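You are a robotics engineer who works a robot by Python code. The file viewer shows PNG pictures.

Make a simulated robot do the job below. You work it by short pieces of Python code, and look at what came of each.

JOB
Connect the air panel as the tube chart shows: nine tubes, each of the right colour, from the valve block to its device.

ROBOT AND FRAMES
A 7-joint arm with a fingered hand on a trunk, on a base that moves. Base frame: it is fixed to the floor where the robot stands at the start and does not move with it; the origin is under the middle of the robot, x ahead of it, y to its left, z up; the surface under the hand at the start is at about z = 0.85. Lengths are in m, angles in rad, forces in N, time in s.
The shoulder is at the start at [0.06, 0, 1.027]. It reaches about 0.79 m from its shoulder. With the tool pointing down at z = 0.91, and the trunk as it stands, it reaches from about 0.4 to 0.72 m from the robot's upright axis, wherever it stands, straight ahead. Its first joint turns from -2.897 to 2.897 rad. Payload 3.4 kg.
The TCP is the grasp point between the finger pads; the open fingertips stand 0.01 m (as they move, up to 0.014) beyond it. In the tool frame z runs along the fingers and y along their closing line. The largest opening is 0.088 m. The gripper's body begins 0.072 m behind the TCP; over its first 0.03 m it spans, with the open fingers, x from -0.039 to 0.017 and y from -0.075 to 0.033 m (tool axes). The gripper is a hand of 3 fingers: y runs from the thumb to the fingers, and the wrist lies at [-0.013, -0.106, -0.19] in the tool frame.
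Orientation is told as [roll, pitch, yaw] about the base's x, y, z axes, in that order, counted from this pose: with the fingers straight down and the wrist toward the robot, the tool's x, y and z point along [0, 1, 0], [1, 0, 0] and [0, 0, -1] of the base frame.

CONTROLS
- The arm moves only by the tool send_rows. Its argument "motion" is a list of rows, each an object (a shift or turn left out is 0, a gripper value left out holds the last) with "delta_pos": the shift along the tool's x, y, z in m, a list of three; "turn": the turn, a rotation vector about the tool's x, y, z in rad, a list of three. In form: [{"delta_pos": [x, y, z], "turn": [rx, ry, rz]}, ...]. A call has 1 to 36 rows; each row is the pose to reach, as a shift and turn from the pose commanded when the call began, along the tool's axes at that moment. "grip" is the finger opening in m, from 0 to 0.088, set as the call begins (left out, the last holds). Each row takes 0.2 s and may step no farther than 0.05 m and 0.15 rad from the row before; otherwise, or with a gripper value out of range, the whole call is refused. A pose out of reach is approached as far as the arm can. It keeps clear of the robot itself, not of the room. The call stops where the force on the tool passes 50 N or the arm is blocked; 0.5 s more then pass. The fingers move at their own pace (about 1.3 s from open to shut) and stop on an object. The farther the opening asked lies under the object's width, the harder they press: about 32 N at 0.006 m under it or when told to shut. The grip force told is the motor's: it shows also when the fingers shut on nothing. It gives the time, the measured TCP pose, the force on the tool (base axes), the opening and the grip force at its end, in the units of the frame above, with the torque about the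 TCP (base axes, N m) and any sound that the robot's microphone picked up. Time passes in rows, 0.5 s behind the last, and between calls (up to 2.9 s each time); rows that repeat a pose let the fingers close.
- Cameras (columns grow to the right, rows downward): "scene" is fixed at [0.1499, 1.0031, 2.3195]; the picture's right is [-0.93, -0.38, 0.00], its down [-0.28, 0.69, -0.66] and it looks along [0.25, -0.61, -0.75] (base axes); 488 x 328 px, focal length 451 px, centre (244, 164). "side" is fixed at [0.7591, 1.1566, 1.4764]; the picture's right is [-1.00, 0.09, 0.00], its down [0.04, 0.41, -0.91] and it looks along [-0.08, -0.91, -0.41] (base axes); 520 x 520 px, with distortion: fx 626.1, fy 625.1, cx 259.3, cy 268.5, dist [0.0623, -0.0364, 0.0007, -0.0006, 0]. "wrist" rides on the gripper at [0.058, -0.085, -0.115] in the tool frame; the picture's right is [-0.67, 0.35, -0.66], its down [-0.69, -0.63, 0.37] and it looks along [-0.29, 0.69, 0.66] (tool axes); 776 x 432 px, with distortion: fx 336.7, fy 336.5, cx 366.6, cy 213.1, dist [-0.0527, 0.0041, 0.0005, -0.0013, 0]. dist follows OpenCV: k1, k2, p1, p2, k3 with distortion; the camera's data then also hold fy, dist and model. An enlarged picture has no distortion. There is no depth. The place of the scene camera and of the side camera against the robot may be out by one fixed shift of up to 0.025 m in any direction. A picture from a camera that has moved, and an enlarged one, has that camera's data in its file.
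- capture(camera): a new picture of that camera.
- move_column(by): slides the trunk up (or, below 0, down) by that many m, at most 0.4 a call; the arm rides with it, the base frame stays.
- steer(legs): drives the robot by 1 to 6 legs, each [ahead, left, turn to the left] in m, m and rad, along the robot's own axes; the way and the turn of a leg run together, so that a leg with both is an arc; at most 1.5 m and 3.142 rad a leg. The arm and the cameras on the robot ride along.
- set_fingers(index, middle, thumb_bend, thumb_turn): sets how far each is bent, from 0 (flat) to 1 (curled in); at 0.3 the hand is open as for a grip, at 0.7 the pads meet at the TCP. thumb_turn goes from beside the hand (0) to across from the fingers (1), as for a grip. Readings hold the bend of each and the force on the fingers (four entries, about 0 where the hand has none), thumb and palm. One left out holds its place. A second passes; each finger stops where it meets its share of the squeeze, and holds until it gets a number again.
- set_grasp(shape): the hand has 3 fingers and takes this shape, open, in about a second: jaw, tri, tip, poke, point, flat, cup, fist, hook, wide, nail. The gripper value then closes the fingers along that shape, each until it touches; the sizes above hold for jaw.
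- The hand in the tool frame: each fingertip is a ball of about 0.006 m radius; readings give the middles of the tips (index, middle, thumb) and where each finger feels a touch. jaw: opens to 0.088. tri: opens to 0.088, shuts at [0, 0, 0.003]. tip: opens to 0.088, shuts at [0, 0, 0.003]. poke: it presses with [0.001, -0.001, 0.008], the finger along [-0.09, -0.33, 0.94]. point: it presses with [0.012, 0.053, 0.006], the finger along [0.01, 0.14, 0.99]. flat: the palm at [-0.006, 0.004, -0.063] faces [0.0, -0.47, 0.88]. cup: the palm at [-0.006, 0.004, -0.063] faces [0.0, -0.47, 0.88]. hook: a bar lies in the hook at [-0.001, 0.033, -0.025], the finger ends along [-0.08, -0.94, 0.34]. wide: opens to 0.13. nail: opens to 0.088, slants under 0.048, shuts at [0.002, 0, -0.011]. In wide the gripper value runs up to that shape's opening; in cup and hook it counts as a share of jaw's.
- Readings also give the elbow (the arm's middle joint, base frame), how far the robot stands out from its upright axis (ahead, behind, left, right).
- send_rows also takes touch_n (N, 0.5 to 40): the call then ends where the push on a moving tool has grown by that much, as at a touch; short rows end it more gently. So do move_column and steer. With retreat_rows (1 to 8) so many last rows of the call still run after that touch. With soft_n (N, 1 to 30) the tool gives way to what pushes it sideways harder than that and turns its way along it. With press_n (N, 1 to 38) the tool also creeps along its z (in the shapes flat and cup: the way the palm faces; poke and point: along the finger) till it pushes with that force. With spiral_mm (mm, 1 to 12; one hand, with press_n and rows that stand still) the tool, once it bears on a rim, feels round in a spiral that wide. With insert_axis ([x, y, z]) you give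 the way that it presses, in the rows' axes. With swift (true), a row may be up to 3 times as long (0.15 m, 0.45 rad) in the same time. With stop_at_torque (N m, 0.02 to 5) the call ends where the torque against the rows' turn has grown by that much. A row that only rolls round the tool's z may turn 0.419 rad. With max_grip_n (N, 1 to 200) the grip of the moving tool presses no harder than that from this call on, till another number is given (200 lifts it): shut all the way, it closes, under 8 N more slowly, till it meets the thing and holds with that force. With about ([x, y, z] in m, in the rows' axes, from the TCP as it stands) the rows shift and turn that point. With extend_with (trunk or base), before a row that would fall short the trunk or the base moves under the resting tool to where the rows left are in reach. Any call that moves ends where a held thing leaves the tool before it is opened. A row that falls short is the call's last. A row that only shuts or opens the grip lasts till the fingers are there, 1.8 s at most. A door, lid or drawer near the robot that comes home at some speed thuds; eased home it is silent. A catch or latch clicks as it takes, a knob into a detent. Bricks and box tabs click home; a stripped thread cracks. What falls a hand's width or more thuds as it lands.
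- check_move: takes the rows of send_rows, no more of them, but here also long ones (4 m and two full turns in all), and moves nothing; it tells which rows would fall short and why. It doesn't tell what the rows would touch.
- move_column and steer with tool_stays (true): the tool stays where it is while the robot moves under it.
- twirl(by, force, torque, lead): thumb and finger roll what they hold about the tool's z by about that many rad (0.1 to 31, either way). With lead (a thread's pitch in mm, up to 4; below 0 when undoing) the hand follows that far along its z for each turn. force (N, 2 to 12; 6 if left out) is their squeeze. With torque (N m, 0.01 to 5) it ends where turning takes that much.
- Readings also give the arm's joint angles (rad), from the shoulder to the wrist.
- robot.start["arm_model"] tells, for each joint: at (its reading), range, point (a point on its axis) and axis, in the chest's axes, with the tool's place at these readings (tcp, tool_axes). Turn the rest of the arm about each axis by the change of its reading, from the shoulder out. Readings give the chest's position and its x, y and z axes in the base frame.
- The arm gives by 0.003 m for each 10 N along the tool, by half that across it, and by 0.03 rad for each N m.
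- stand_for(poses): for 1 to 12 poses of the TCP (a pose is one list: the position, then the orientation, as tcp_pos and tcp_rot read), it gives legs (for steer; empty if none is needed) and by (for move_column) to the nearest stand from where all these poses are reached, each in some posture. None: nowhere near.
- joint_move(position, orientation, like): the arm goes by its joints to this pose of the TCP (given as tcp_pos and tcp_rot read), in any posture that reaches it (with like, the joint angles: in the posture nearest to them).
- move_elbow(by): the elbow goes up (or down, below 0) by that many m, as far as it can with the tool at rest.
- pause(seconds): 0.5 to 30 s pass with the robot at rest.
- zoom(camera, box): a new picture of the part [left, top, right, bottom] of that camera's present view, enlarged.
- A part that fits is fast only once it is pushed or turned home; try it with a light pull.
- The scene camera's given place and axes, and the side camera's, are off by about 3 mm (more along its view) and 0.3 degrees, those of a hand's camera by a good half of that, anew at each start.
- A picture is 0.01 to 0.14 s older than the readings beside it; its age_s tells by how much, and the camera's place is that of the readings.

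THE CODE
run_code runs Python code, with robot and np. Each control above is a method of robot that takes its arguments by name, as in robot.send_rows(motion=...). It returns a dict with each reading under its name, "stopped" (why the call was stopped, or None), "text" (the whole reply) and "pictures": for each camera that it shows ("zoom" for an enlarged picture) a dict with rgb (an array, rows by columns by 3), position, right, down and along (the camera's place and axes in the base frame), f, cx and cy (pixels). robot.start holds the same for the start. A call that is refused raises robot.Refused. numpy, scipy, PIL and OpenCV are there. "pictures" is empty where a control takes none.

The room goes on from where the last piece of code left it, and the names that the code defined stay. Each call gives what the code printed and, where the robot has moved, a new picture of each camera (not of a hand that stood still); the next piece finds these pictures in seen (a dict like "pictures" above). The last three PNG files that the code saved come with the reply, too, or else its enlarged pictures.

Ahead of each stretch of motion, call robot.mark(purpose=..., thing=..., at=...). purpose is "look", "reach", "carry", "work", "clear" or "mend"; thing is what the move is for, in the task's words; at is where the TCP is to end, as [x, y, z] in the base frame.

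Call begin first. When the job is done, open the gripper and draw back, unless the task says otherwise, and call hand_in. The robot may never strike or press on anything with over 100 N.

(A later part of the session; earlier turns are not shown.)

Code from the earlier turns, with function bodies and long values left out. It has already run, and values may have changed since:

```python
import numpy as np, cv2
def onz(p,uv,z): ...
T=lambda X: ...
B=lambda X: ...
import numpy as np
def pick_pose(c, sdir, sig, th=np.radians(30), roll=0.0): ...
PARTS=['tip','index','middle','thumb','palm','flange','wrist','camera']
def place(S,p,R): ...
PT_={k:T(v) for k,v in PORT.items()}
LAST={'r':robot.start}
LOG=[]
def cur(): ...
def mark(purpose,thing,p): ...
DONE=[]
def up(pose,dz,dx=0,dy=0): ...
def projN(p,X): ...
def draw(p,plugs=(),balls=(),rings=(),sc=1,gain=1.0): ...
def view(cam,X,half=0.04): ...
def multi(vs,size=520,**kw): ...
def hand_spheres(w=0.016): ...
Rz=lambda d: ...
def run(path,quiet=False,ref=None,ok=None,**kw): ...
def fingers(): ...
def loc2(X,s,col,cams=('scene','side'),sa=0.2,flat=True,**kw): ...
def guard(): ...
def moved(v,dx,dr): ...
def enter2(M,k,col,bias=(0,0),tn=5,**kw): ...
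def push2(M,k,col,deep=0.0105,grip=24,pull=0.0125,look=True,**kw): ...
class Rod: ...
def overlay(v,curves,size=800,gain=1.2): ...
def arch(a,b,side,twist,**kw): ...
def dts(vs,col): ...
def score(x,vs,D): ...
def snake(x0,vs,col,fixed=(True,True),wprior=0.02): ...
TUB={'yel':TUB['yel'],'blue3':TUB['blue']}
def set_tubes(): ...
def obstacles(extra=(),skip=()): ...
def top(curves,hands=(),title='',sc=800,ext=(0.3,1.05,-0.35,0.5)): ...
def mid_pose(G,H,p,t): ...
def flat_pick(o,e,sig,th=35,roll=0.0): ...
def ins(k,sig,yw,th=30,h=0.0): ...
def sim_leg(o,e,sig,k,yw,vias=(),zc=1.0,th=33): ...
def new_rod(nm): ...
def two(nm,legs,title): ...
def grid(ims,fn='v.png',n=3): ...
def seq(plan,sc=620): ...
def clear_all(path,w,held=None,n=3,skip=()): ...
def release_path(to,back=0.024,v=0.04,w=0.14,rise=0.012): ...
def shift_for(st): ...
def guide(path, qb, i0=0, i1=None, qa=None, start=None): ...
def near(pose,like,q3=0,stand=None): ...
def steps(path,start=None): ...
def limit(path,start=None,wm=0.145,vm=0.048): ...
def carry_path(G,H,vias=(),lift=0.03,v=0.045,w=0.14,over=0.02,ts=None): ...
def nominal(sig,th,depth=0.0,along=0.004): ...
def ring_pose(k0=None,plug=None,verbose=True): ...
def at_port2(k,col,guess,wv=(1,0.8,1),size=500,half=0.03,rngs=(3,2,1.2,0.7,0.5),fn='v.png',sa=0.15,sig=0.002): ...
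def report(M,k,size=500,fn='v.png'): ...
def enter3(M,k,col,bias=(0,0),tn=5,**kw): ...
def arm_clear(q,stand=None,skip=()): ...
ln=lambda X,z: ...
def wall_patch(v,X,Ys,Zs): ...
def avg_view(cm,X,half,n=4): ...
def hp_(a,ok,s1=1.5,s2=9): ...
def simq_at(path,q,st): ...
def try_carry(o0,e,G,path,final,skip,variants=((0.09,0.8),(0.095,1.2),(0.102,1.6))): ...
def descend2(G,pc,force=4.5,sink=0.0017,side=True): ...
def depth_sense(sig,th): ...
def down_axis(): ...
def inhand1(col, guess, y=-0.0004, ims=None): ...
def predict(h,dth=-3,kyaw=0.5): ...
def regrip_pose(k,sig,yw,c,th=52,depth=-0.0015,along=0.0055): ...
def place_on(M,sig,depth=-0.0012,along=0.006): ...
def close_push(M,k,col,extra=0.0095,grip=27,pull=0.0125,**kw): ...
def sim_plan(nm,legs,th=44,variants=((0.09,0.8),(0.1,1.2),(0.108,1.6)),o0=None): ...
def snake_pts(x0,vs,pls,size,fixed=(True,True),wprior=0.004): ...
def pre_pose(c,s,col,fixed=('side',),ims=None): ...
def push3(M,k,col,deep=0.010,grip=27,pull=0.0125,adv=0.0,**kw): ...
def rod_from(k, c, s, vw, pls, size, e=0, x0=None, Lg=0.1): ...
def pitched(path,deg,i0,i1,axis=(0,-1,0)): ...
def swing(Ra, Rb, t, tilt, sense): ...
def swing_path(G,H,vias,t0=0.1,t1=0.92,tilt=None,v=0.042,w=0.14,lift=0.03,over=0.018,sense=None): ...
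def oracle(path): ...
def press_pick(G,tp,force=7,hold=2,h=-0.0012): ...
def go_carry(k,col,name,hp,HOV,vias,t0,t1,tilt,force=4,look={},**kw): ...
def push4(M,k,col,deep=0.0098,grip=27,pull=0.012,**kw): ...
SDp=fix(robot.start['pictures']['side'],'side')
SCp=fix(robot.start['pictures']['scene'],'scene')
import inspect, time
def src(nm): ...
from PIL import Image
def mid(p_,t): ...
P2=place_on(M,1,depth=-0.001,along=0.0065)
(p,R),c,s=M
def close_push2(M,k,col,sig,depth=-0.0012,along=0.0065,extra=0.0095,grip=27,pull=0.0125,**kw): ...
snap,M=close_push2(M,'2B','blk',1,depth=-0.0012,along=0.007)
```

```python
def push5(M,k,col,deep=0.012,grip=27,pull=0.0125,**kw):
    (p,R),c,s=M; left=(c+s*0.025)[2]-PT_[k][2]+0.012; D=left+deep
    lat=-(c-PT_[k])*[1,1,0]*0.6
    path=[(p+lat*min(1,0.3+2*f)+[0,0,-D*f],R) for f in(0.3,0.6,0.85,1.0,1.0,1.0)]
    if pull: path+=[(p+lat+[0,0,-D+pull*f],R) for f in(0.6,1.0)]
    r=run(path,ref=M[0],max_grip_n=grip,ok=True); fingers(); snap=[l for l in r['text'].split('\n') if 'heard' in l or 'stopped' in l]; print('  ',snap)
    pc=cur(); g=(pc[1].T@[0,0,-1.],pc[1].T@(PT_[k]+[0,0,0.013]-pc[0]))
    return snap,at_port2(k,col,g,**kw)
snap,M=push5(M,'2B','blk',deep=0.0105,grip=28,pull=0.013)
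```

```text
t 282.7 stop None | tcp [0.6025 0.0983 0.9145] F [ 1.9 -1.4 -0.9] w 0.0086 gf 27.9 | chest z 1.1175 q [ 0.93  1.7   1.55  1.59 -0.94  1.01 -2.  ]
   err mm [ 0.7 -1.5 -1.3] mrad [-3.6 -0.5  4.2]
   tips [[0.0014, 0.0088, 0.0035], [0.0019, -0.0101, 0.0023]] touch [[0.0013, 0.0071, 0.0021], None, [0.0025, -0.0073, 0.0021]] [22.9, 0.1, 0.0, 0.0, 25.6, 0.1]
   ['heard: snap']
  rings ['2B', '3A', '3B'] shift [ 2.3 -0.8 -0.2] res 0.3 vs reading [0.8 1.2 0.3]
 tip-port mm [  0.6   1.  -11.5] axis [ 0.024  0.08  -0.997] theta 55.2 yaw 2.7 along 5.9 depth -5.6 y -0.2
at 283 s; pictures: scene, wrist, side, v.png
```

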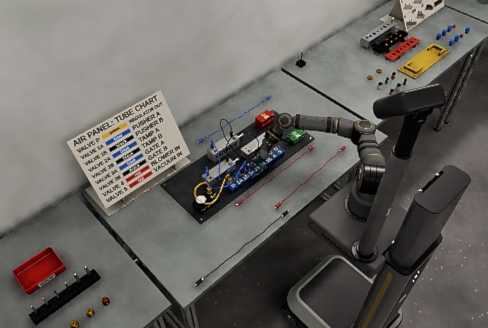

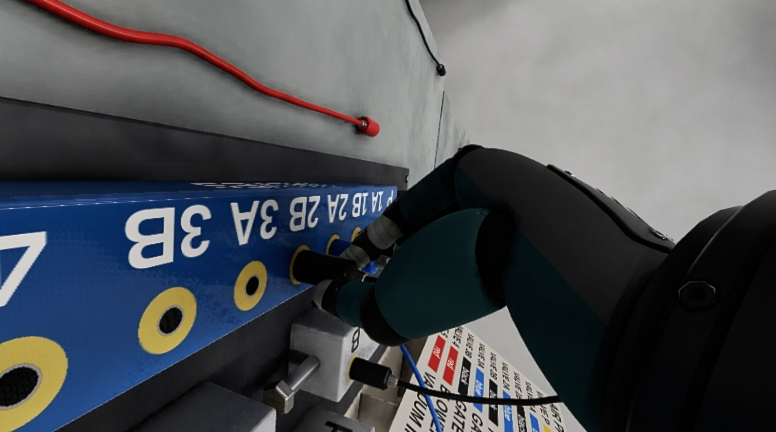

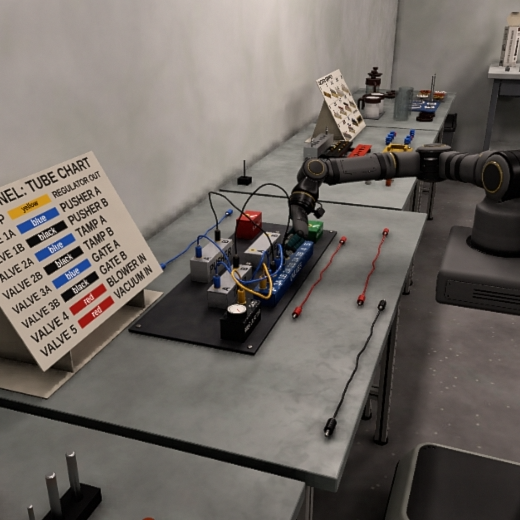

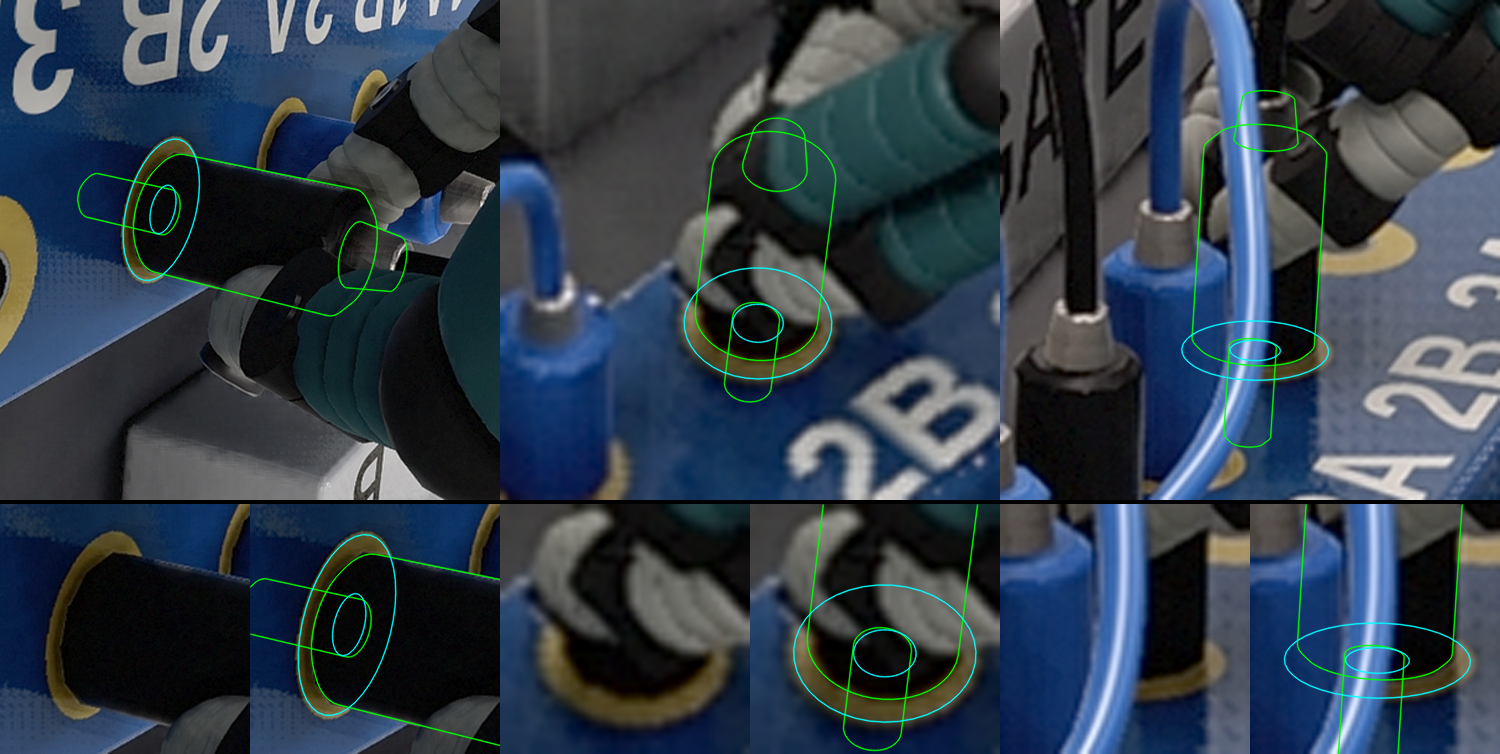

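```python
DONE.append('2B')
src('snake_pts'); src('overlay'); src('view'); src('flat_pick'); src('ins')
vw=[view('scene',[0.68,0.08,0.95],0.17),view('side',[0.68,0.08,0.98],0.17)]
grid([overlay(v,[TUB['blk3']],900) for v in vw],n=2)
```

```text
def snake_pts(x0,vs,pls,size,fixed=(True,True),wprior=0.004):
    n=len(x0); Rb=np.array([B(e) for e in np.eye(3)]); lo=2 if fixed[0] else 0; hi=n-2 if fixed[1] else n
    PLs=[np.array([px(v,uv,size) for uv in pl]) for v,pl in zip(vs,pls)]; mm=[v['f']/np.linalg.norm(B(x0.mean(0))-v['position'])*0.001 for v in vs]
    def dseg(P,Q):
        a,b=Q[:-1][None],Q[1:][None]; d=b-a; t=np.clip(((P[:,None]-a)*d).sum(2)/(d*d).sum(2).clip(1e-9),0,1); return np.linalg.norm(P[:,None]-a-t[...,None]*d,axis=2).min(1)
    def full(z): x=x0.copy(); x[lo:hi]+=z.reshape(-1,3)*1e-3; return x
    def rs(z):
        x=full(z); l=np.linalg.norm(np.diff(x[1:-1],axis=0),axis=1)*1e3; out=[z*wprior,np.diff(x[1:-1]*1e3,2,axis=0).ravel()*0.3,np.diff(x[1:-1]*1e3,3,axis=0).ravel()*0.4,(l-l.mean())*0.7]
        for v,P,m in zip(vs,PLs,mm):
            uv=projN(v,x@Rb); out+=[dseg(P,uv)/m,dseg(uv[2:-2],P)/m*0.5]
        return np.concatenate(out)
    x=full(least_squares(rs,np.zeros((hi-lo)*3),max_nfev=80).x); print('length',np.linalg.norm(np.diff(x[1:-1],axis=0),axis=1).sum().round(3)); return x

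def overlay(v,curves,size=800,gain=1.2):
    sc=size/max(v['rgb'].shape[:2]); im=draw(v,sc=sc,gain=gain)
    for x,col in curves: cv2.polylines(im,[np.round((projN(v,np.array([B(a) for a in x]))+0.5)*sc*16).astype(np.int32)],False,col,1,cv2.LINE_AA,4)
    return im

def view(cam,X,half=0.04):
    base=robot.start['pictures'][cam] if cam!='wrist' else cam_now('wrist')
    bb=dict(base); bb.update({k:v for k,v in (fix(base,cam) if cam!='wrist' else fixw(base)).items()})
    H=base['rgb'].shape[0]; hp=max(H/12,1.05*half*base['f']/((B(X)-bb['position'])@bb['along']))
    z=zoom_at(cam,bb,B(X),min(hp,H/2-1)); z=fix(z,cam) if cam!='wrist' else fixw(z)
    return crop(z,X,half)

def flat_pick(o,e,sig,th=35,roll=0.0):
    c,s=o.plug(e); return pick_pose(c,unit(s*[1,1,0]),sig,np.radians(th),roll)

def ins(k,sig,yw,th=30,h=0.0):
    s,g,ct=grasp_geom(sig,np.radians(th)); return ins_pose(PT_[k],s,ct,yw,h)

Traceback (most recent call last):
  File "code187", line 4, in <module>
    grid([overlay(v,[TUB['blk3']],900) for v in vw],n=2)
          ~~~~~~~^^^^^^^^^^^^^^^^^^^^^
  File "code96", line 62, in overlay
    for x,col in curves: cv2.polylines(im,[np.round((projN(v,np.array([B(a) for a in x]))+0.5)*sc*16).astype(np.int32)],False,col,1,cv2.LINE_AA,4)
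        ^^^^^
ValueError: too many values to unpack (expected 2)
at 283 s; pictures: 1387_zoom.png, 1388_zoom.png
```

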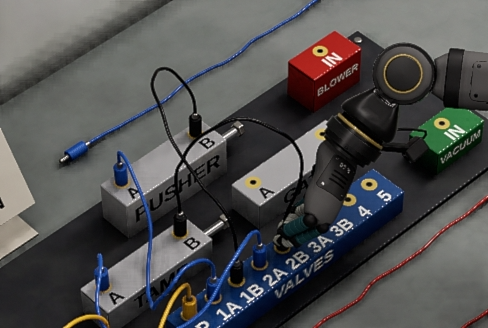

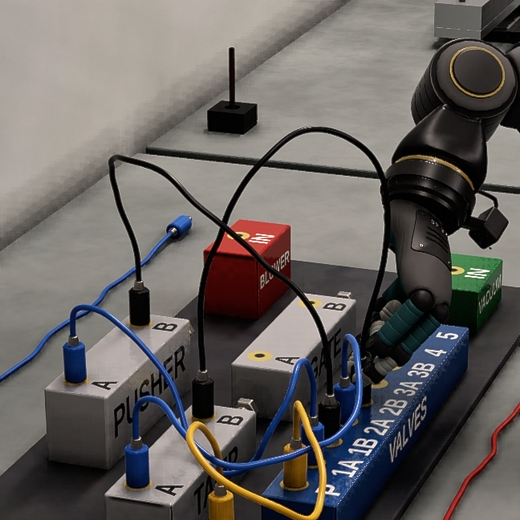

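```python
def gridlines(im,step=100):
    im=np.ascontiguousarray(im)
    for a in range(step,im.shape[0],step):
        cv2.putText(im,str(a),(2,a+4),0,0.4,(255,255,0),1); cv2.putText(im,str(a),(a-12,12),0,0.4,(255,255,0),1)
        for b in range(step,im.shape[1],step): cv2.circle(im,(b,a),2,(255,255,0),-1)
    return im
grid([gridlines(overlay(v,[(TUB['blk3'],(0,255,0))],900,gain=1.4)) for v in vw],n=2)
```

```text
at 283 s; pictures: v.png
```

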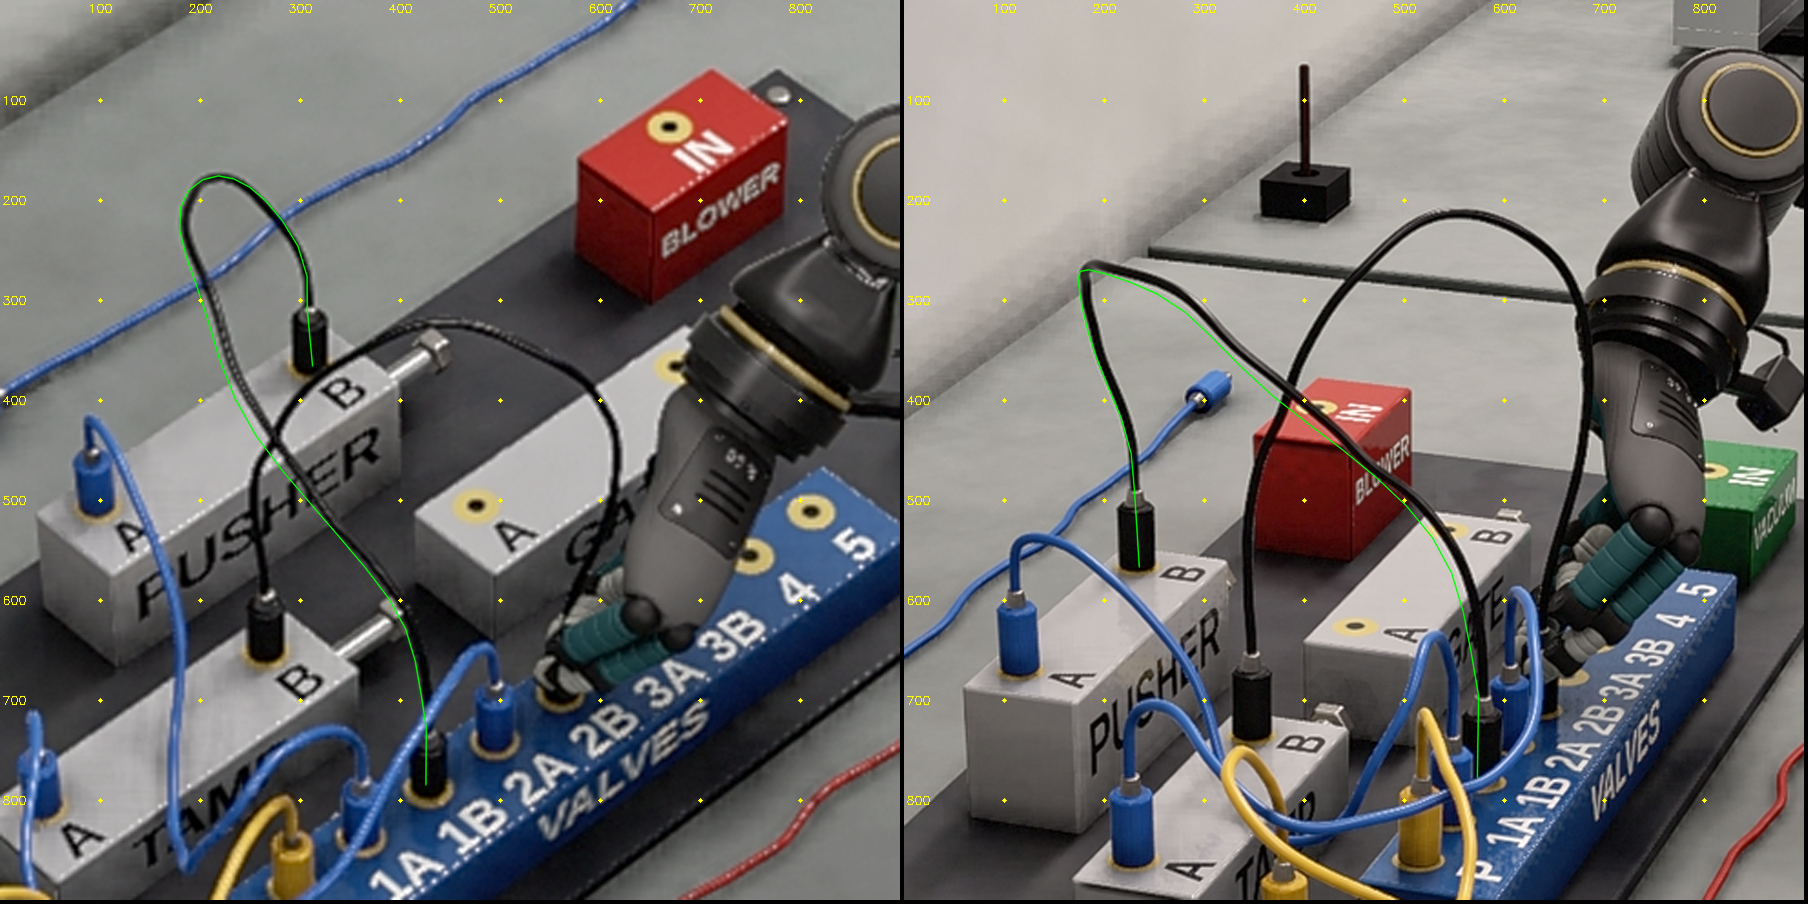

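```python
def arch0(k1,k2,h=0.2,lean=(0,0,0)):
    A=PT_[k1]+[0,0,0.032]; C=PT_[k2]+[0,0,0.032]; t=np.linspace(0,1,27)[:,None]; u=np.array([0,0,h])+lean
    x=(1-t)**3*A+3*(1-t)**2*t*(A+u)+3*(1-t)*t*t*(C+u)+t**3*C; return np.r_[[PT_[k1]],x,[PT_[k2]]]
pls=[[(263,590),(256,540),(256,490),(268,440),(295,392),(345,352),(400,328),(440,322),(490,331),(545,356),(595,392),(615,440),(616,490),(602,545),(575,595),(563,630)],
     [(348,655),(344,580),(349,500),(365,435),(395,360),(440,285),(490,235),(555,212),(610,228),(660,268),(682,320),(685,390),(678,450),(662,520),(645,590),(640,620)]]
x=snake_pts(arch0('TB','2B',0.22),vw,pls,900); print(x.round(3)[::2])
TUB['blk1']=x; set_tubes()
grid([overlay(v,[(x,(0,255,0))],600,gain=1.4) for v in vw]+[top([],[cur()],'now',sc=700)],n=3)
```

```text
length 0.397
[[0.689 0.168 0.899]
 [0.688 0.17  0.946]
 [0.686 0.172 0.977]
 [0.681 0.174 1.008]
 [0.672 0.173 1.037]
 [0.66  0.163 1.064]
 [0.644 0.147 1.085]
 [0.624 0.128 1.092]
 [0.603 0.11  1.081]
 [0.59  0.095 1.058]
 [0.587 0.087 1.03 ]
 [0.589 0.085 0.999]
 [0.593 0.089 0.969]
 [0.599 0.096 0.94 ]
 [0.601 0.099 0.893]]
at 283 s; pictures: v.png
```

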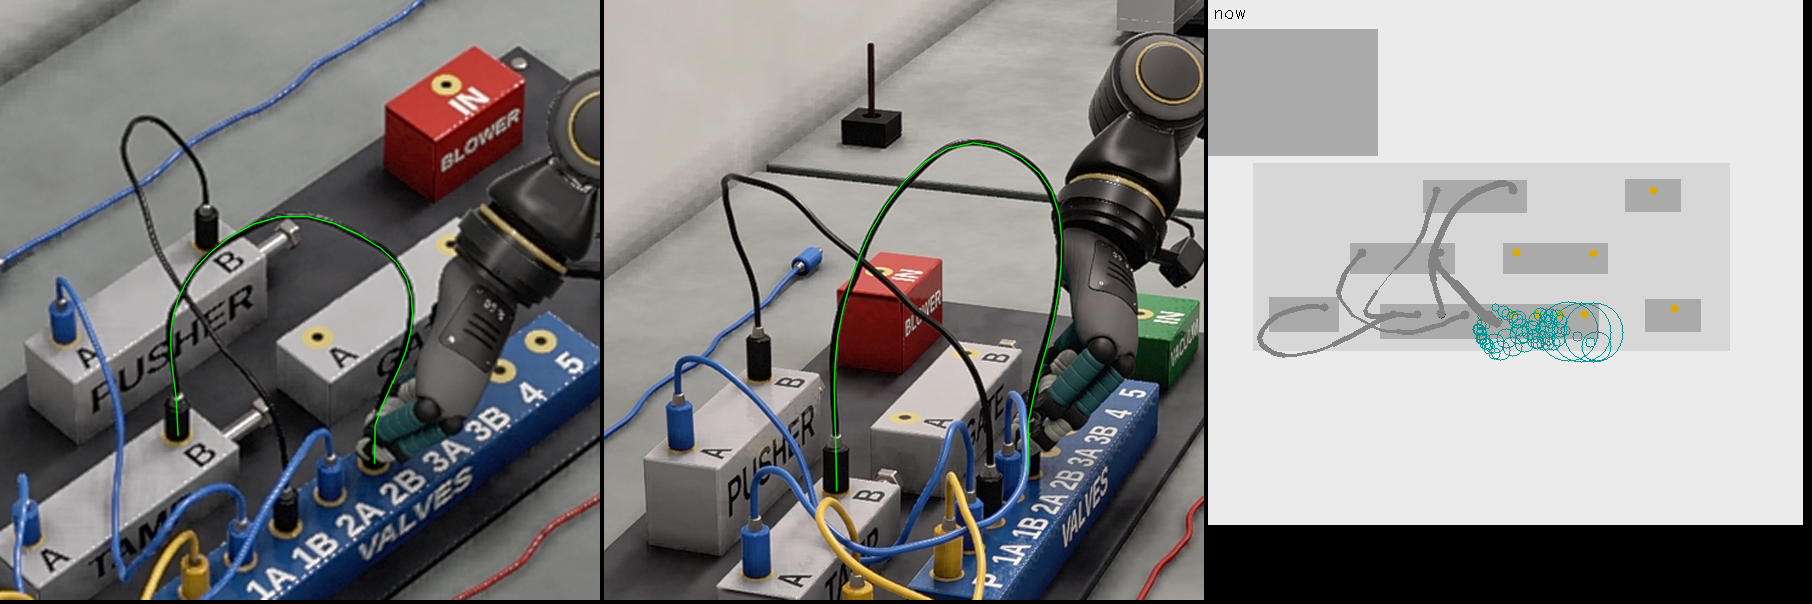

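```python
ims=[]; FP={}
for nm,col,L_,R_ in (('blue2','blue',(0.895,0.147),(0.892,-0.287)),('blk2','blk',(0.361,0.598),(0.353,0.162)),('red1','red',(0.516,0.257),(0.517,-0.180)),('red2','red',(0.401,0.155),(0.418,-0.283))):
    for e,X_,s_ in (('L',L_,[0,1.,0]),('R',R_,[0,-1.,0])):
        print(nm+e,end=' '); c,s,vs=loc2(X_,np.array(s_),col); FP[nm+e]=(c,s); ims+=multi(vs,200,plugs=[(c,s)],gain=1.4)
grid(ims,n=8)
```

```text
blue2L plug [0.8951 0.1475 0.8582] [-0.039   0.9992  0.0004]
blue2R plug [ 0.8923 -0.2865  0.8585] [ 0.0187 -0.9998 -0.0015]
blk2L plug [0.3608 0.5982 0.8577] [0.0247 0.9997 0.0022]
blk2R plug [0.3529 0.1649 0.8579] [-0.0021 -1.     -0.002 ]
red1L plug [0.5161 0.2568 0.858 ] [0.0013 1.     0.0025]
red1R plug [ 0.5155 -0.1769  0.8579] [ 0.0207 -0.9998 -0.0025]
red2L plug [0.4002 0.1537 0.8578] [-0.0523  0.9986  0.0023]
red2R plug [ 0.4172 -0.2792  0.8581] [ 0.0582 -0.9983 -0.0018]
at 283 s; pictures: v.png
```

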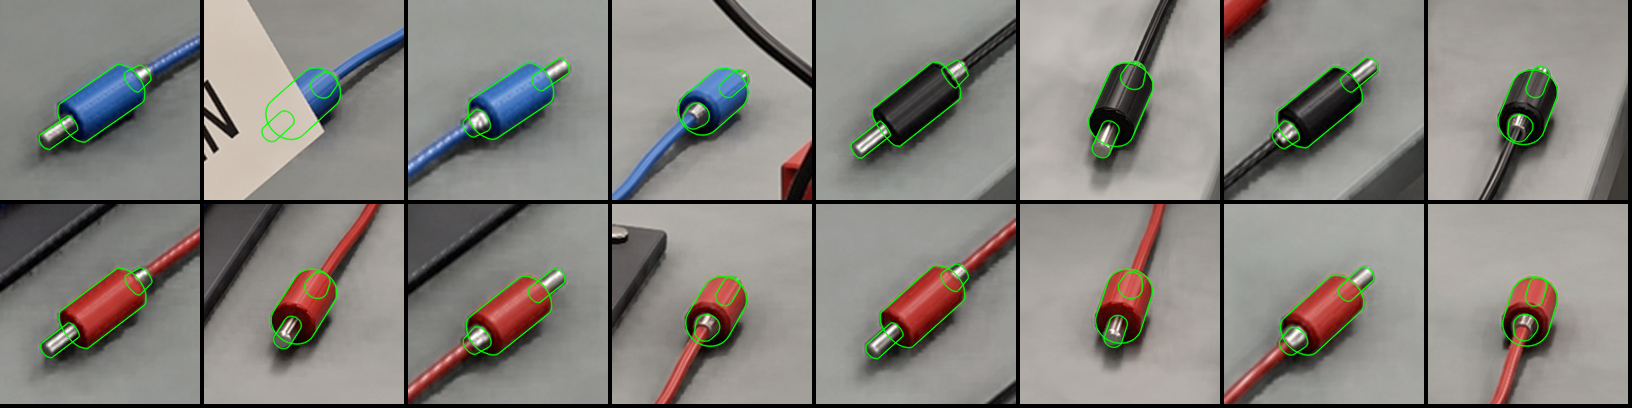

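```python
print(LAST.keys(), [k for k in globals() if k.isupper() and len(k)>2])
print(robot.start['text'][:1500])
z1=robot.zoom(camera='scene',box=[170,120,480,328])['pictures']['zoom']['rgb']; z2=robot.zoom(camera='side',box=[260,200,520,520])['pictures']['zoom']['rgb']
g_=lambda im,h:(255*(cv2.resize(im,(int(im.shape[1]*h/im.shape[0]),h))/255.)**0.6).astype(np.uint8)
Image.fromarray(np.hstack([g_(z1,750),g_(z2,750)])).save('v.png')
```

```text
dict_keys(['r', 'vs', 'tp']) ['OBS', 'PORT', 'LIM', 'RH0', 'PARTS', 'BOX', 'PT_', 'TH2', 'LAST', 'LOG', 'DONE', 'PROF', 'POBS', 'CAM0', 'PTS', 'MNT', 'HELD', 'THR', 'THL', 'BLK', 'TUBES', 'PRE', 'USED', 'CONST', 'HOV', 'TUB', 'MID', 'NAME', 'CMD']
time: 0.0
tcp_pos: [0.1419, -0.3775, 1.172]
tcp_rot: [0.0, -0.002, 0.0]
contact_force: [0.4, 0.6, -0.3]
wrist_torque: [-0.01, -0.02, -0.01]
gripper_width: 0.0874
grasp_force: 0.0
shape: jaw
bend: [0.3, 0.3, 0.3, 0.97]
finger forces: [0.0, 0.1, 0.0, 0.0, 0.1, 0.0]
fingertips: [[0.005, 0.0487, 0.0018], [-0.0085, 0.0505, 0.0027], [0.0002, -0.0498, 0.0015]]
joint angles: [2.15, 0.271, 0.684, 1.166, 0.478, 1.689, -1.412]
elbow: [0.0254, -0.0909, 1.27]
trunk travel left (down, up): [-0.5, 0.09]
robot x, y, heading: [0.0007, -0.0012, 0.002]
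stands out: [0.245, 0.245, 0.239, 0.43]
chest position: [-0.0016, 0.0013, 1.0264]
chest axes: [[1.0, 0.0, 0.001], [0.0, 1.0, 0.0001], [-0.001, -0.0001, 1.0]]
at 283 s; pictures: v.png
```

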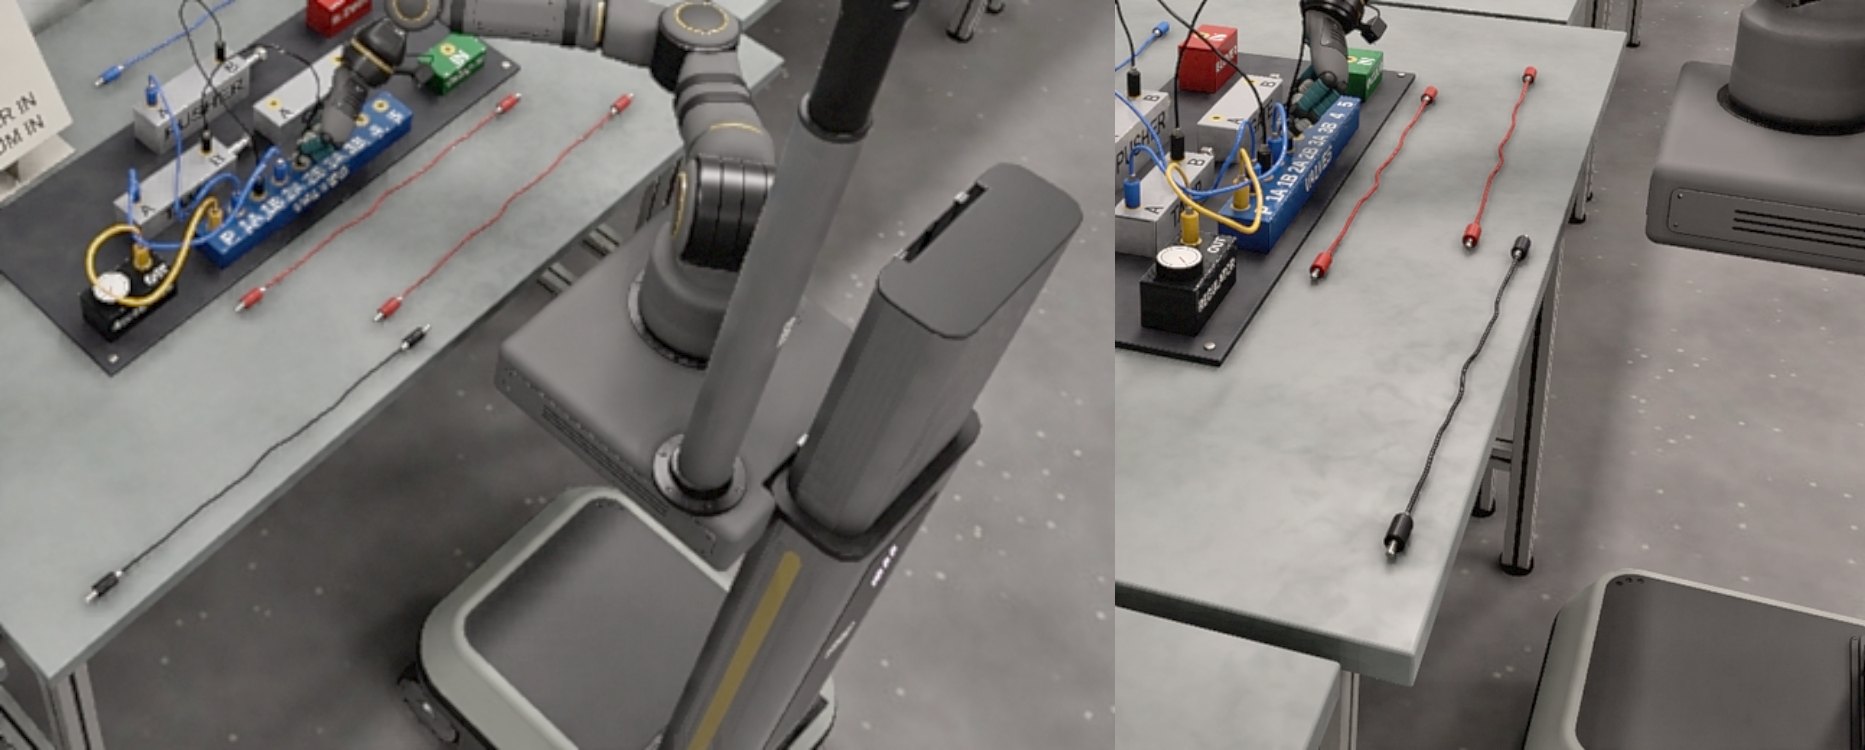

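```python
print(type(LOG),len(LOG), type(LOG[0]))
prev=None
for r in LOG:
    try:
        d=r if isinstance(r,dict) else r[0]
        x=d['robot x, y, heading']; s=T(np.array([x[0],x[1],0]))
        if prev is None or np.linalg.norm(s-prev)>0.01: print(d['time'],s.round(3),x[2])
        prev=s
    except Exception as e: print(e, r); break
print('leg foot side', onz(SDp,(260+(1516-1115)/750*320, 200+567/750*320),0.0), onz(SDp,(260+(1484-1115)/750*320, 200+510/750*320),0.0))
print('leg foot scene', onz(SCp,(170+550/750*208,120+288/750*208),0.0))
```

```text
<class 'list'> 126 <class 'dict'>
1.7 [ 0.001 -0.001  0.   ] 0.002
3.5 [ 0.139 -0.052  0.   ] -0.439
20.1 [0.188 0.083 0.   ] -0.437
47.5 [0.141 0.215 0.   ] -0.433
92.2 [ 0.235 -0.118  0.   ] -0.43
125.7 [ 0.148 -0.097  0.   ] -0.444
154.1 [ 0.281 -0.117  0.   ] -0.447
177.9 [0.285 0.183 0.   ] -0.439
204.6 [0.064 0.199 0.   ] -0.44
222.0 [0.141 0.27  0.   ] -0.446
240.7 [ 0.068 -0.021  0.   ] -0.453
leg foot side [-0.0073 -0.5567  0.    ] [-0.0032 -0.6942  0.    ]
leg foot scene [ 0.3383 -0.7815  0.    ]
at 283 s; pictures: none, as the robot has not moved
```

```python
import copy
def rod_of(nm,Lg=0.1,gj=1.2):
    o=Rod.straight(FP[nm+'L'][0]*[1,1,0]+[0,0,0.8585],FP[nm+'R'][0]*[1,1,0]+[0,0,0.8585],Lg=Lg,gj=gj,wp=0.35,mu=0.7); o.obs=obstacles(skip=(nm,))
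    for i in range(30): o.step()
    return o
def sim_leg(o,e,sig,k,yw,vias,t0=0.1,t1=0.9,tilt=None,th=44,thi=44,sense=None,keep=None,G_=None,**kw):
    o=copy.deepcopy(o); G_=G_ or flat_pick(o,e,sig,th); H_=ins(k,sig,yw,th,0.02); p=swing_path(G_,H_,vias,t0,t1,tilt,sense=sense,**kw)
    o.carry(e,[G_]+p+[up(H_,-0.02)],settle=160,keep=keep); return o,G_,p,up(H_,-0.02)
t_=time.time(); o0=rod_of('blue2',0.105); ims=[]; RES={}
for lab,k,vias,t0,t1 in (('direct','GA',[(0.84,-0.22,0.97),(0.72,-0.02,0.98)],0.1,0.85),
    ('drag1','GA',[(0.88,-0.42,0.92),(0.80,-0.42,0.97),(0.70,-0.2,0.99),(0.68,0.0,0.98)],0.25,0.85),
    ('drag2','GA',[(0.86,-0.45,0.92),(0.72,-0.47,0.97),(0.62,-0.25,0.99),(0.66,0.0,0.98)],0.25,0.85),
    ('drag3','3A',[(0.86,-0.40,0.92),(0.70,-0.40,0.97),(0.56,-0.2,0.99),(0.58,0.02,0.98)],0.25,0.85),
    ('high','GA',[(0.85,-0.36,1.0),(0.76,-0.32,1.17),(0.68,-0.1,1.12),(0.68,0.02,1.0)],0.25,0.85),
    ('high2','3A',[(0.82,-0.33,1.0),(0.68,-0.28,1.15),(0.58,-0.08,1.08),(0.59,0.03,1.0)],0.25,0.85)):
    keep=[]; o,G_,p,H_=sim_leg(o0,1,-1,k,-10,vias,t0,t1,56,keep=keep); RES[lab]=(o,G_,p,H_); print(lab,len(p),o.plug(0)[0].round(3),o.plug(0)[1].round(2),o.x[:,2].max().round(2))
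    ims.append(top([(x,(180,180,255)) for x in keep[::5]]+[(o.x,(0,0,255))],[H_],lab+' '+k,sc=650,ext=(0.3,1.05,-0.55,0.35)))
print(time.time()-t_); grid(ims,n=3)
```

```text
direct 19 [0.913 0.166 0.857] [0.32 0.95 0.06] 0.98
drag1 23 [ 0.894 -0.006  0.857] [0.45 0.89 0.03] 0.99
drag2 25 [ 0.882 -0.079  0.857] [ 0.54  0.84 -0.05] 0.99
drag3 24 [ 0.876 -0.037  0.859] [ 0.41  0.89 -0.19] 0.97
high 25 [ 0.852 -0.028  0.861] [ 0.8  -0.51 -0.32] 1.01
high2 24 [ 0.83  -0.011  0.859] [ 0.89 -0.45 -0.09] 0.97
7.301461458206177
at 283 s; pictures: v.png
```

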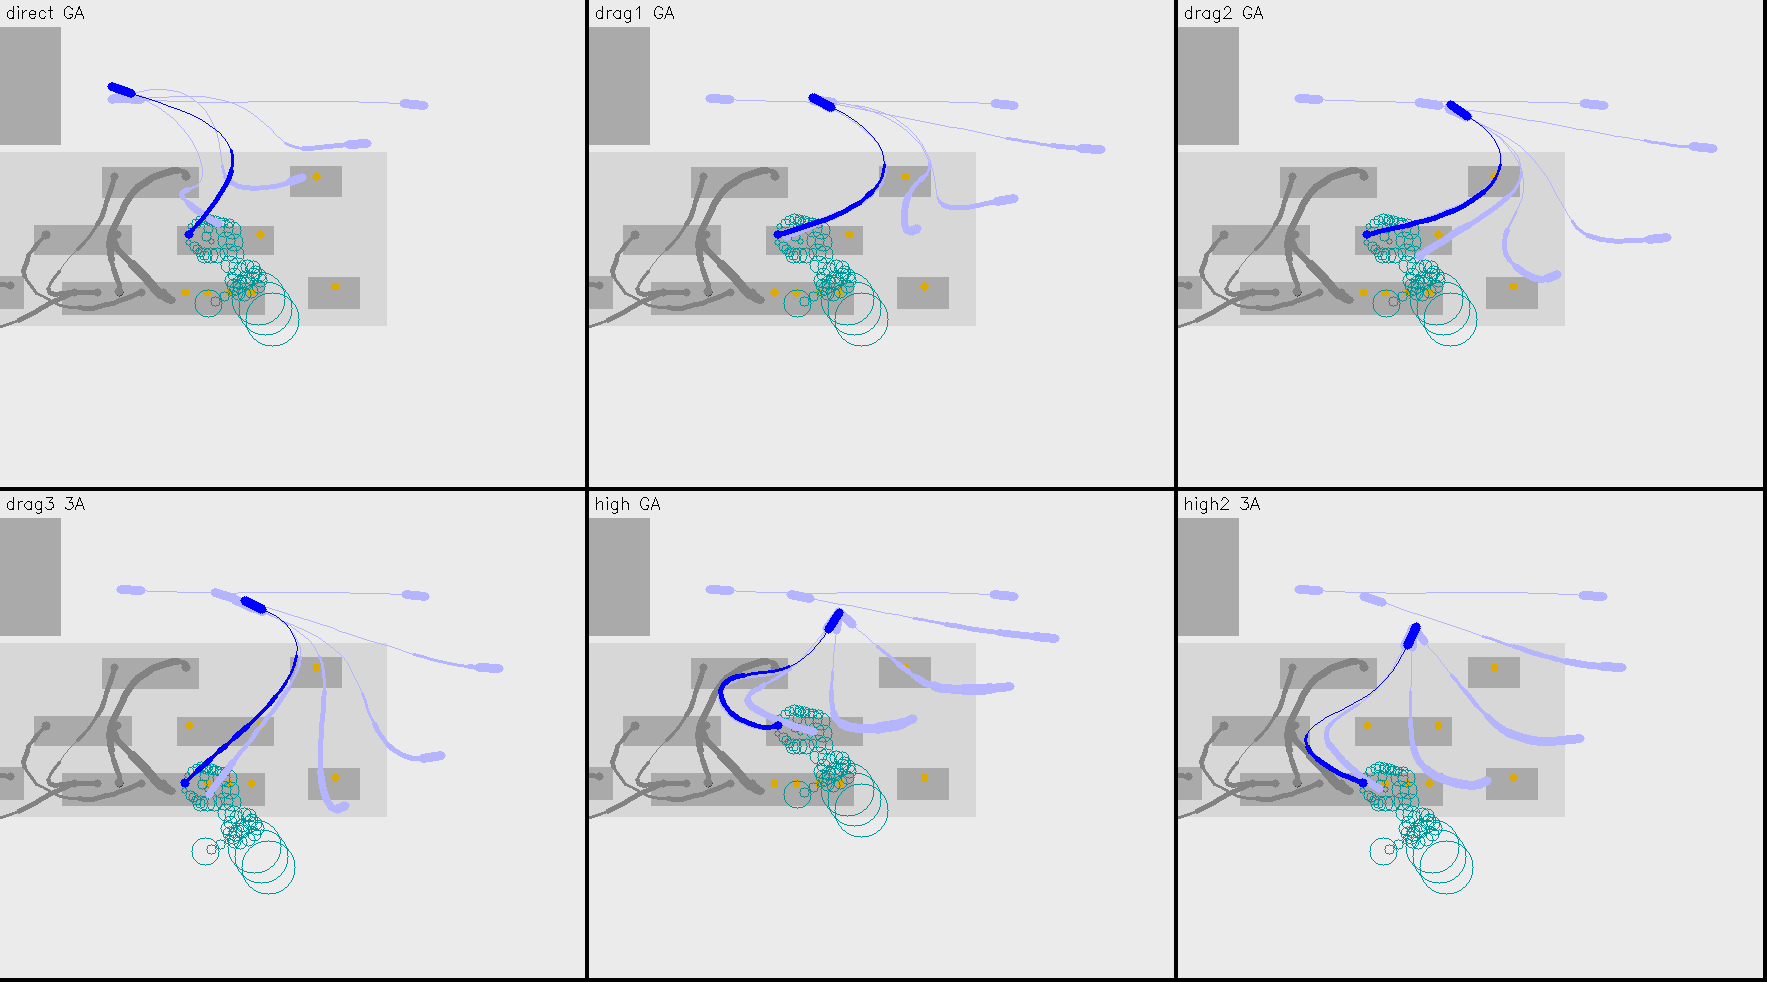

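```python
print({k:(np.array(v).shape) for k,v in PARTS.items()} if isinstance(PARTS,dict) else PARTS)
hs=hand_spheres(0.021); print(hs.shape); print(hs[np.linalg.norm(hs[:,:3]-[0.058,-0.085,-0.115],axis=1)<0.045].round(3))
for th in (22,26,30,35,44):
    for dy in (0,-10,10):
        c,s=FP['blue2R']; G_=pick_pose(c,Rz(dy)@s,-1,np.radians(th),0.025); print('R',th,dy,[a for a in clear_all([G_],0.021,n=4)[0] if a[0]!='table' or a[2]!='tip'], (G_[0]+G_[1]@[0.058,-0.085,-0.115]).round(3),(G_[0]+G_[1]@[-0.013,-0.106,-0.19]).round(3))
for th in (30,44,52):
    c,s=FP['blue2L']; G_=pick_pose(c,s,1,np.radians(th),0.01); print('L',th,clear_all([G_],0.021,n=4))
v=view('side',cur()[0]+cur()[1]@[0.058,-0.085,-0.115],0.06); v2=view('scene',cur()[0]+cur()[1]@[0.058,-0.085,-0.115],0.06)
ims=[]
for v_ in (v,v2):
    sc=700/max(v_['rgb'].shape[:2]); im=draw(v_,sc=sc,gain=2.0)
    for s_ in place(hs,*cur()):
        if np.linalg.norm(s_[:3]-(cur()[0]+cur()[1]@[0.058,-0.085,-0.115]))<0.05:
            uv=(projN(v_,B(s_[:3])[None])[0]+0.5)*sc; cv2.circle(im,tuple(int(a) for a in uv),int(s_[3]*v_['f']/np.linalg.norm(B(s_[:3])-v_['position'])*sc),(0,255,0),1)
    ims.append(im)
grid(ims,n=2)
```

```text
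['tip', 'index', 'middle', 'thumb', 'palm', 'flange', 'wrist', 'camera']
(59, 5)
[[ 0.063 -0.099 -0.124  0.022  7.   ]
 [ 0.03  -0.085 -0.122  0.008  7.   ]
 [ 0.05  -0.095 -0.124  0.008  7.   ]]
R 22 0 [('blow', 15, 'camera', 0), ('plate', 51, 'thumb', 0), ('wall', 110, 'index', 0)] [ 0.804 -0.187  0.944] [ 0.781 -0.225  1.04 ]
R 22 -10 [('blow', 18, 'camera', 0), ('plate', 54, 'thumb', 0), ('wall', 106, 'index', 0)] [ 0.822 -0.173  0.944] [ 0.793 -0.207  1.04 ]
R 22 10 [('blow', 21, 'camera', 0), ('plate', 50, 'thumb', 0), ('rodG', 112, 'camera', 0)] [ 0.788 -0.204  0.944] [ 0.772 -0.245  1.04 ]
R 26 0 [('blow', 7, 'camera', 0), ('plate', 50, 'thumb', 0), ('rodG', 108, 'camera', 0)] [ 0.804 -0.181  0.937] [ 0.781 -0.212  1.035]
R 26 -10 [('blow', 12, 'camera', 0), ('plate', 53, 'thumb', 0), ('wall', 106, 'index', 0)] [ 0.823 -0.167  0.937] [ 0.795 -0.194  1.035]
R 26 10 [('blow', 12, 'camera', 0), ('plate', 48, 'thumb', 0), ('rodG', 105, 'camera', 0)] [ 0.787 -0.198  0.937] [ 0.77  -0.233  1.035]
R 30 0 [('blow', -1, 'camera', 0), ('plate', 48, 'thumb', 0), ('rodG', 102, 'camera', 0)] [ 0.804 -0.175  0.93 ] [ 0.781 -0.2    1.03 ]
R 30 -10 [('blow', 6, 'camera', 0), ('plate', 52, 'thumb', 0), ('wall', 106, 'index', 0)] [ 0.825 -0.162  0.93 ] [ 0.798 -0.182  1.03 ]
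R 30 10 [('blow', 2, 'camera', 0), ('plate', 46, 'thumb', 0), ('rodG', 97, 'camera', 0)] [ 0.786 -0.193  0.93 ] [ 0.768 -0.221  1.03 ]
R 35 0 [('blow', -11, 'camera', 0), ('plate', 46, 'thumb', 0), ('rodG', 96, 'camera', 0)] [ 0.804 -0.169  0.92 ] [ 0.781 -0.185  1.022]
R 35 -10 [('blow', 0, 'camera', 0), ('plate', 46, 'camera', 0), ('wall', 105, 'index', 0)] [ 0.826 -0.156  0.92 ] [ 0.8   -0.167  1.022]
R 35 10 [('blow', -10, 'camera', 0), ('plate', 43, 'thumb', 0), ('rodG', 89, 'camera', 0)] [ 0.785 -0.187  0.92 ] [ 0.765 -0.206  1.022]
R 44 0 [('blow', -26, 'camera', 0), ('plate', 26, 'camera', 0), ('rodG', 88, 'camera', 0)] [ 0.804 -0.161  0.902] [ 0.781 -0.16   1.004]
R 44 -10 [('blow', -1, 'camera', 0), ('plate', 26, 'camera', 0), ('wall', 104, 'index', 0)] [ 0.827 -0.148  0.902] [ 0.804 -0.143  1.004]
R 44 10 [('blow', -26, 'camera', 0), ('plate', 26, 'camera', 0), ('rodG', 78, 'camera', 0)] [ 0.784 -0.178  0.902] [ 0.761 -0.182  1.004]
L 30 ([('table', 1, 'tip', 0), ('plugPB', 12, 'wrist', 0), ('push', 34, 'wrist', 0), ('plugPA', 45, 'camera', 0)], ('tube', 'blk3', -9.8, 'wrist', 0))
L 44 ([('table', 1, 'tip', 0), ('plugPB', 11, 'wrist', 0), ('push', 16, 'wrist', 0), ('rodP', 35, 'wrist', 0)], ('tube', 'blk3', 2.2, 'camera', 0))
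L 52 ([('table', 1, 'tip', 0), ('push', 11, 'wrist', 0), ('plugPB', 18, 'wrist', 0), ('rodP', 22, 'wrist', 0)], ('tube', 'blk3', -8.1, 'camera', 0))
at 283 s; pictures: v.png
```

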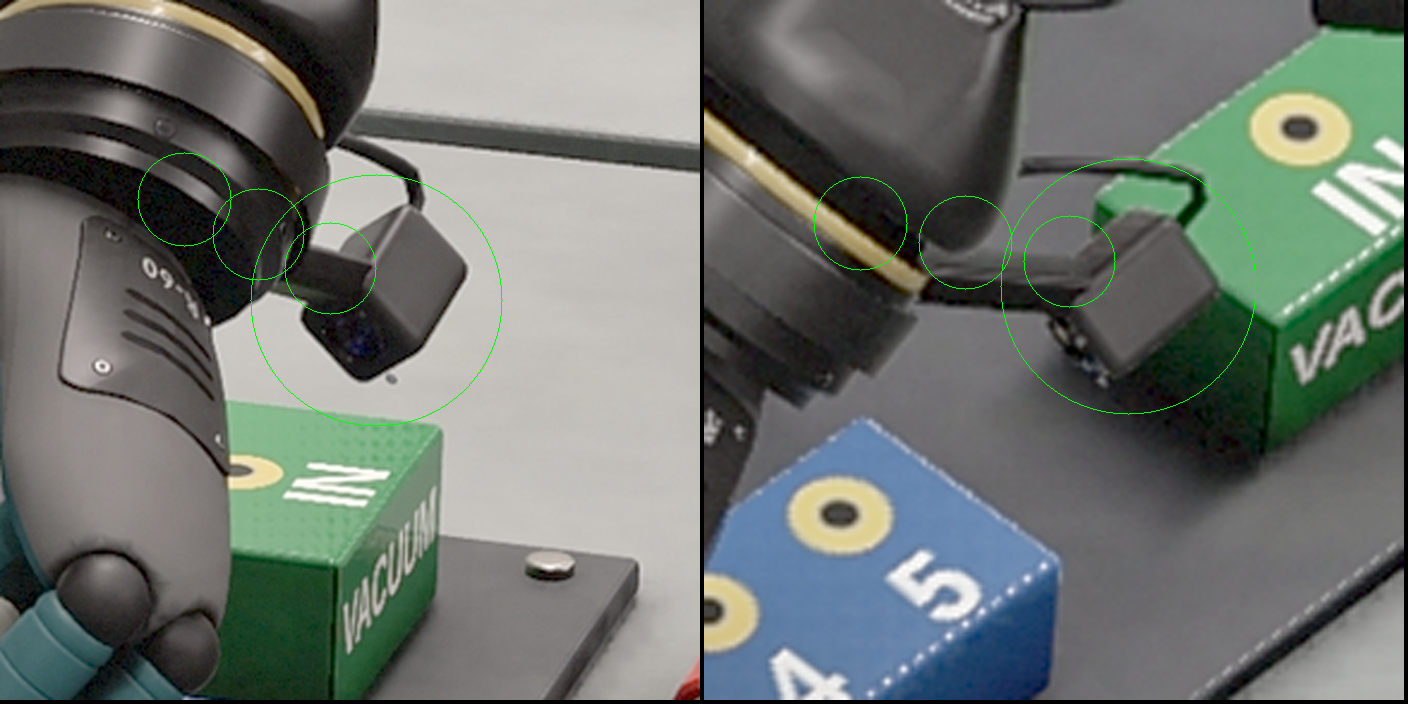

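```python
ims=[]
for lab,k,vias,t0,t1 in (('Ldir','GA',[(0.90,0.05,0.93),(0.84,-0.04,0.98),(0.72,0.0,0.98)],0.15,0.88),
    ('Ldir3','3A',[(0.90,0.05,0.93),(0.83,-0.04,0.98),(0.66,-0.01,0.98)],0.15,0.88),
    ('Lhigh','GA',[(0.90,0.06,0.96),(0.86,-0.03,1.06),(0.73,0.0,1.03)],0.15,0.88),
    ('Lhigh3','3A',[(0.90,0.06,0.96),(0.85,-0.03,1.06),(0.66,-0.01,1.03)],0.15,0.88),
    ('Lright','GA',[(0.90,0.0,0.91),(0.86,-0.12,0.98),(0.72,-0.05,0.99)],0.15,0.88),
    ('Lright3','3A',[(0.90,0.0,0.91),(0.84,-0.12,0.98),(0.64,-0.07,0.99)],0.15,0.88)):
    keep=[]; o,G_,p,H_=sim_leg(o0,0,1,k,125,vias,t0,t1,None,keep=keep); RES[lab]=(o,G_,p,H_); print(lab,len(p),o.plug(1)[0].round(3),o.plug(1)[1].round(2),o.x[:,2].max().round(2),clear_all(p[1:],0.009))
    G2=flat_pick(o,1,-1,44); print('    2nd',clear_all([G2],0.021)[0][1:],(G2[0]+G2[1]@[-0.013,-0.106,-0.19]).round(2))
    ims.append(top([(x,(180,180,255)) for x in keep[::4]]+[(o.x,(0,0,255))],[H_,G2],lab+' '+k,sc=650,ext=(0.3,1.05,-0.55,0.35)))
grid(ims,n=3)
```

```text
Ldir 23 [ 0.853 -0.281  0.859] [ 0.35 -0.93 -0.1 ] 0.97 ([('gate', 32, 'tip', 21), ('plugPB', 40, 'wrist', 0), ('table', 42, 'tip', 0)], ('tube', 'blk3', -7.2, 'camera', 0))
    2nd [('blow', 15, 'camera', 0), ('plate', 19, 'thumb', 0)] [ 0.71 -0.2   1.01]
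Ldir3 24 [ 0.81  -0.263  0.859] [ 0.62 -0.78 -0.08] 0.96 ([('plug2B', 13, 'tip', 22), ('valve', 31, 'tip', 22), ('plugPB', 40, 'wrist', 0)], ('tube', 'blk3', -7.9, 'camera', 0))
    2nd [('table', 2, 'tip', 0), ('vac', 9, 'camera', 0)] [ 0.65 -0.23  1.01]
Lhigh 24 [ 0.859 -0.275  0.858] [ 0.4  -0.91 -0.09] 0.98 ([('gate', 32, 'tip', 22), ('plugPB', 41, 'flange', 0), ('table', 49, 'tip', 0)], ('tube', 'blk3', -6.7, 'camera', 0))
    2nd [('blow', 14, 'camera', 0), ('plate', 18, 'thumb', 0)] [ 0.71 -0.2   1.01]
Lhigh3 24 [ 0.828 -0.255  0.862] [ 0.63 -0.67 -0.39] 0.96 ([('plug2B', 13, 'tip', 22), ('valve', 31, 'tip', 22), ('plugPB', 42, 'flange', 0)], ('tube', 'blk3', -5.0, 'camera', 0))
    2nd [('blow', 6, 'palm', 0), ('plate', 12, 'thumb', 0)] [ 0.66 -0.23  1.01]
Lright 24 [ 0.831 -0.3    0.86 ] [ 0.44 -0.87 -0.21] 0.97 ([('gate', 32, 'tip', 22), ('table', 35, 'tip', 0), ('plugPB', 38, 'wrist', 0)], ('tube', 'blk3', -9.1, 'camera', 0))
    2nd [('plate', 30, 'camera', 0), ('vac', 41, 'camera', 0)] [ 0.68 -0.23  1.01]
Lright3 25 [ 0.783 -0.268  0.857] [ 0.49 -0.87 -0.01] 0.96 ([('plug2B', 13, 'tip', 23), ('valve', 31, 'tip', 23), ('table', 35, 'tip', 0)], ('tube', 'blk3', -9.5, 'camera', 0))
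    2nd [('table', 1, 'tip', 0), ('plate', 1, 'index', 0)] [ 0.63 -0.21  1.01]
at 283 s; pictures: v.png
```

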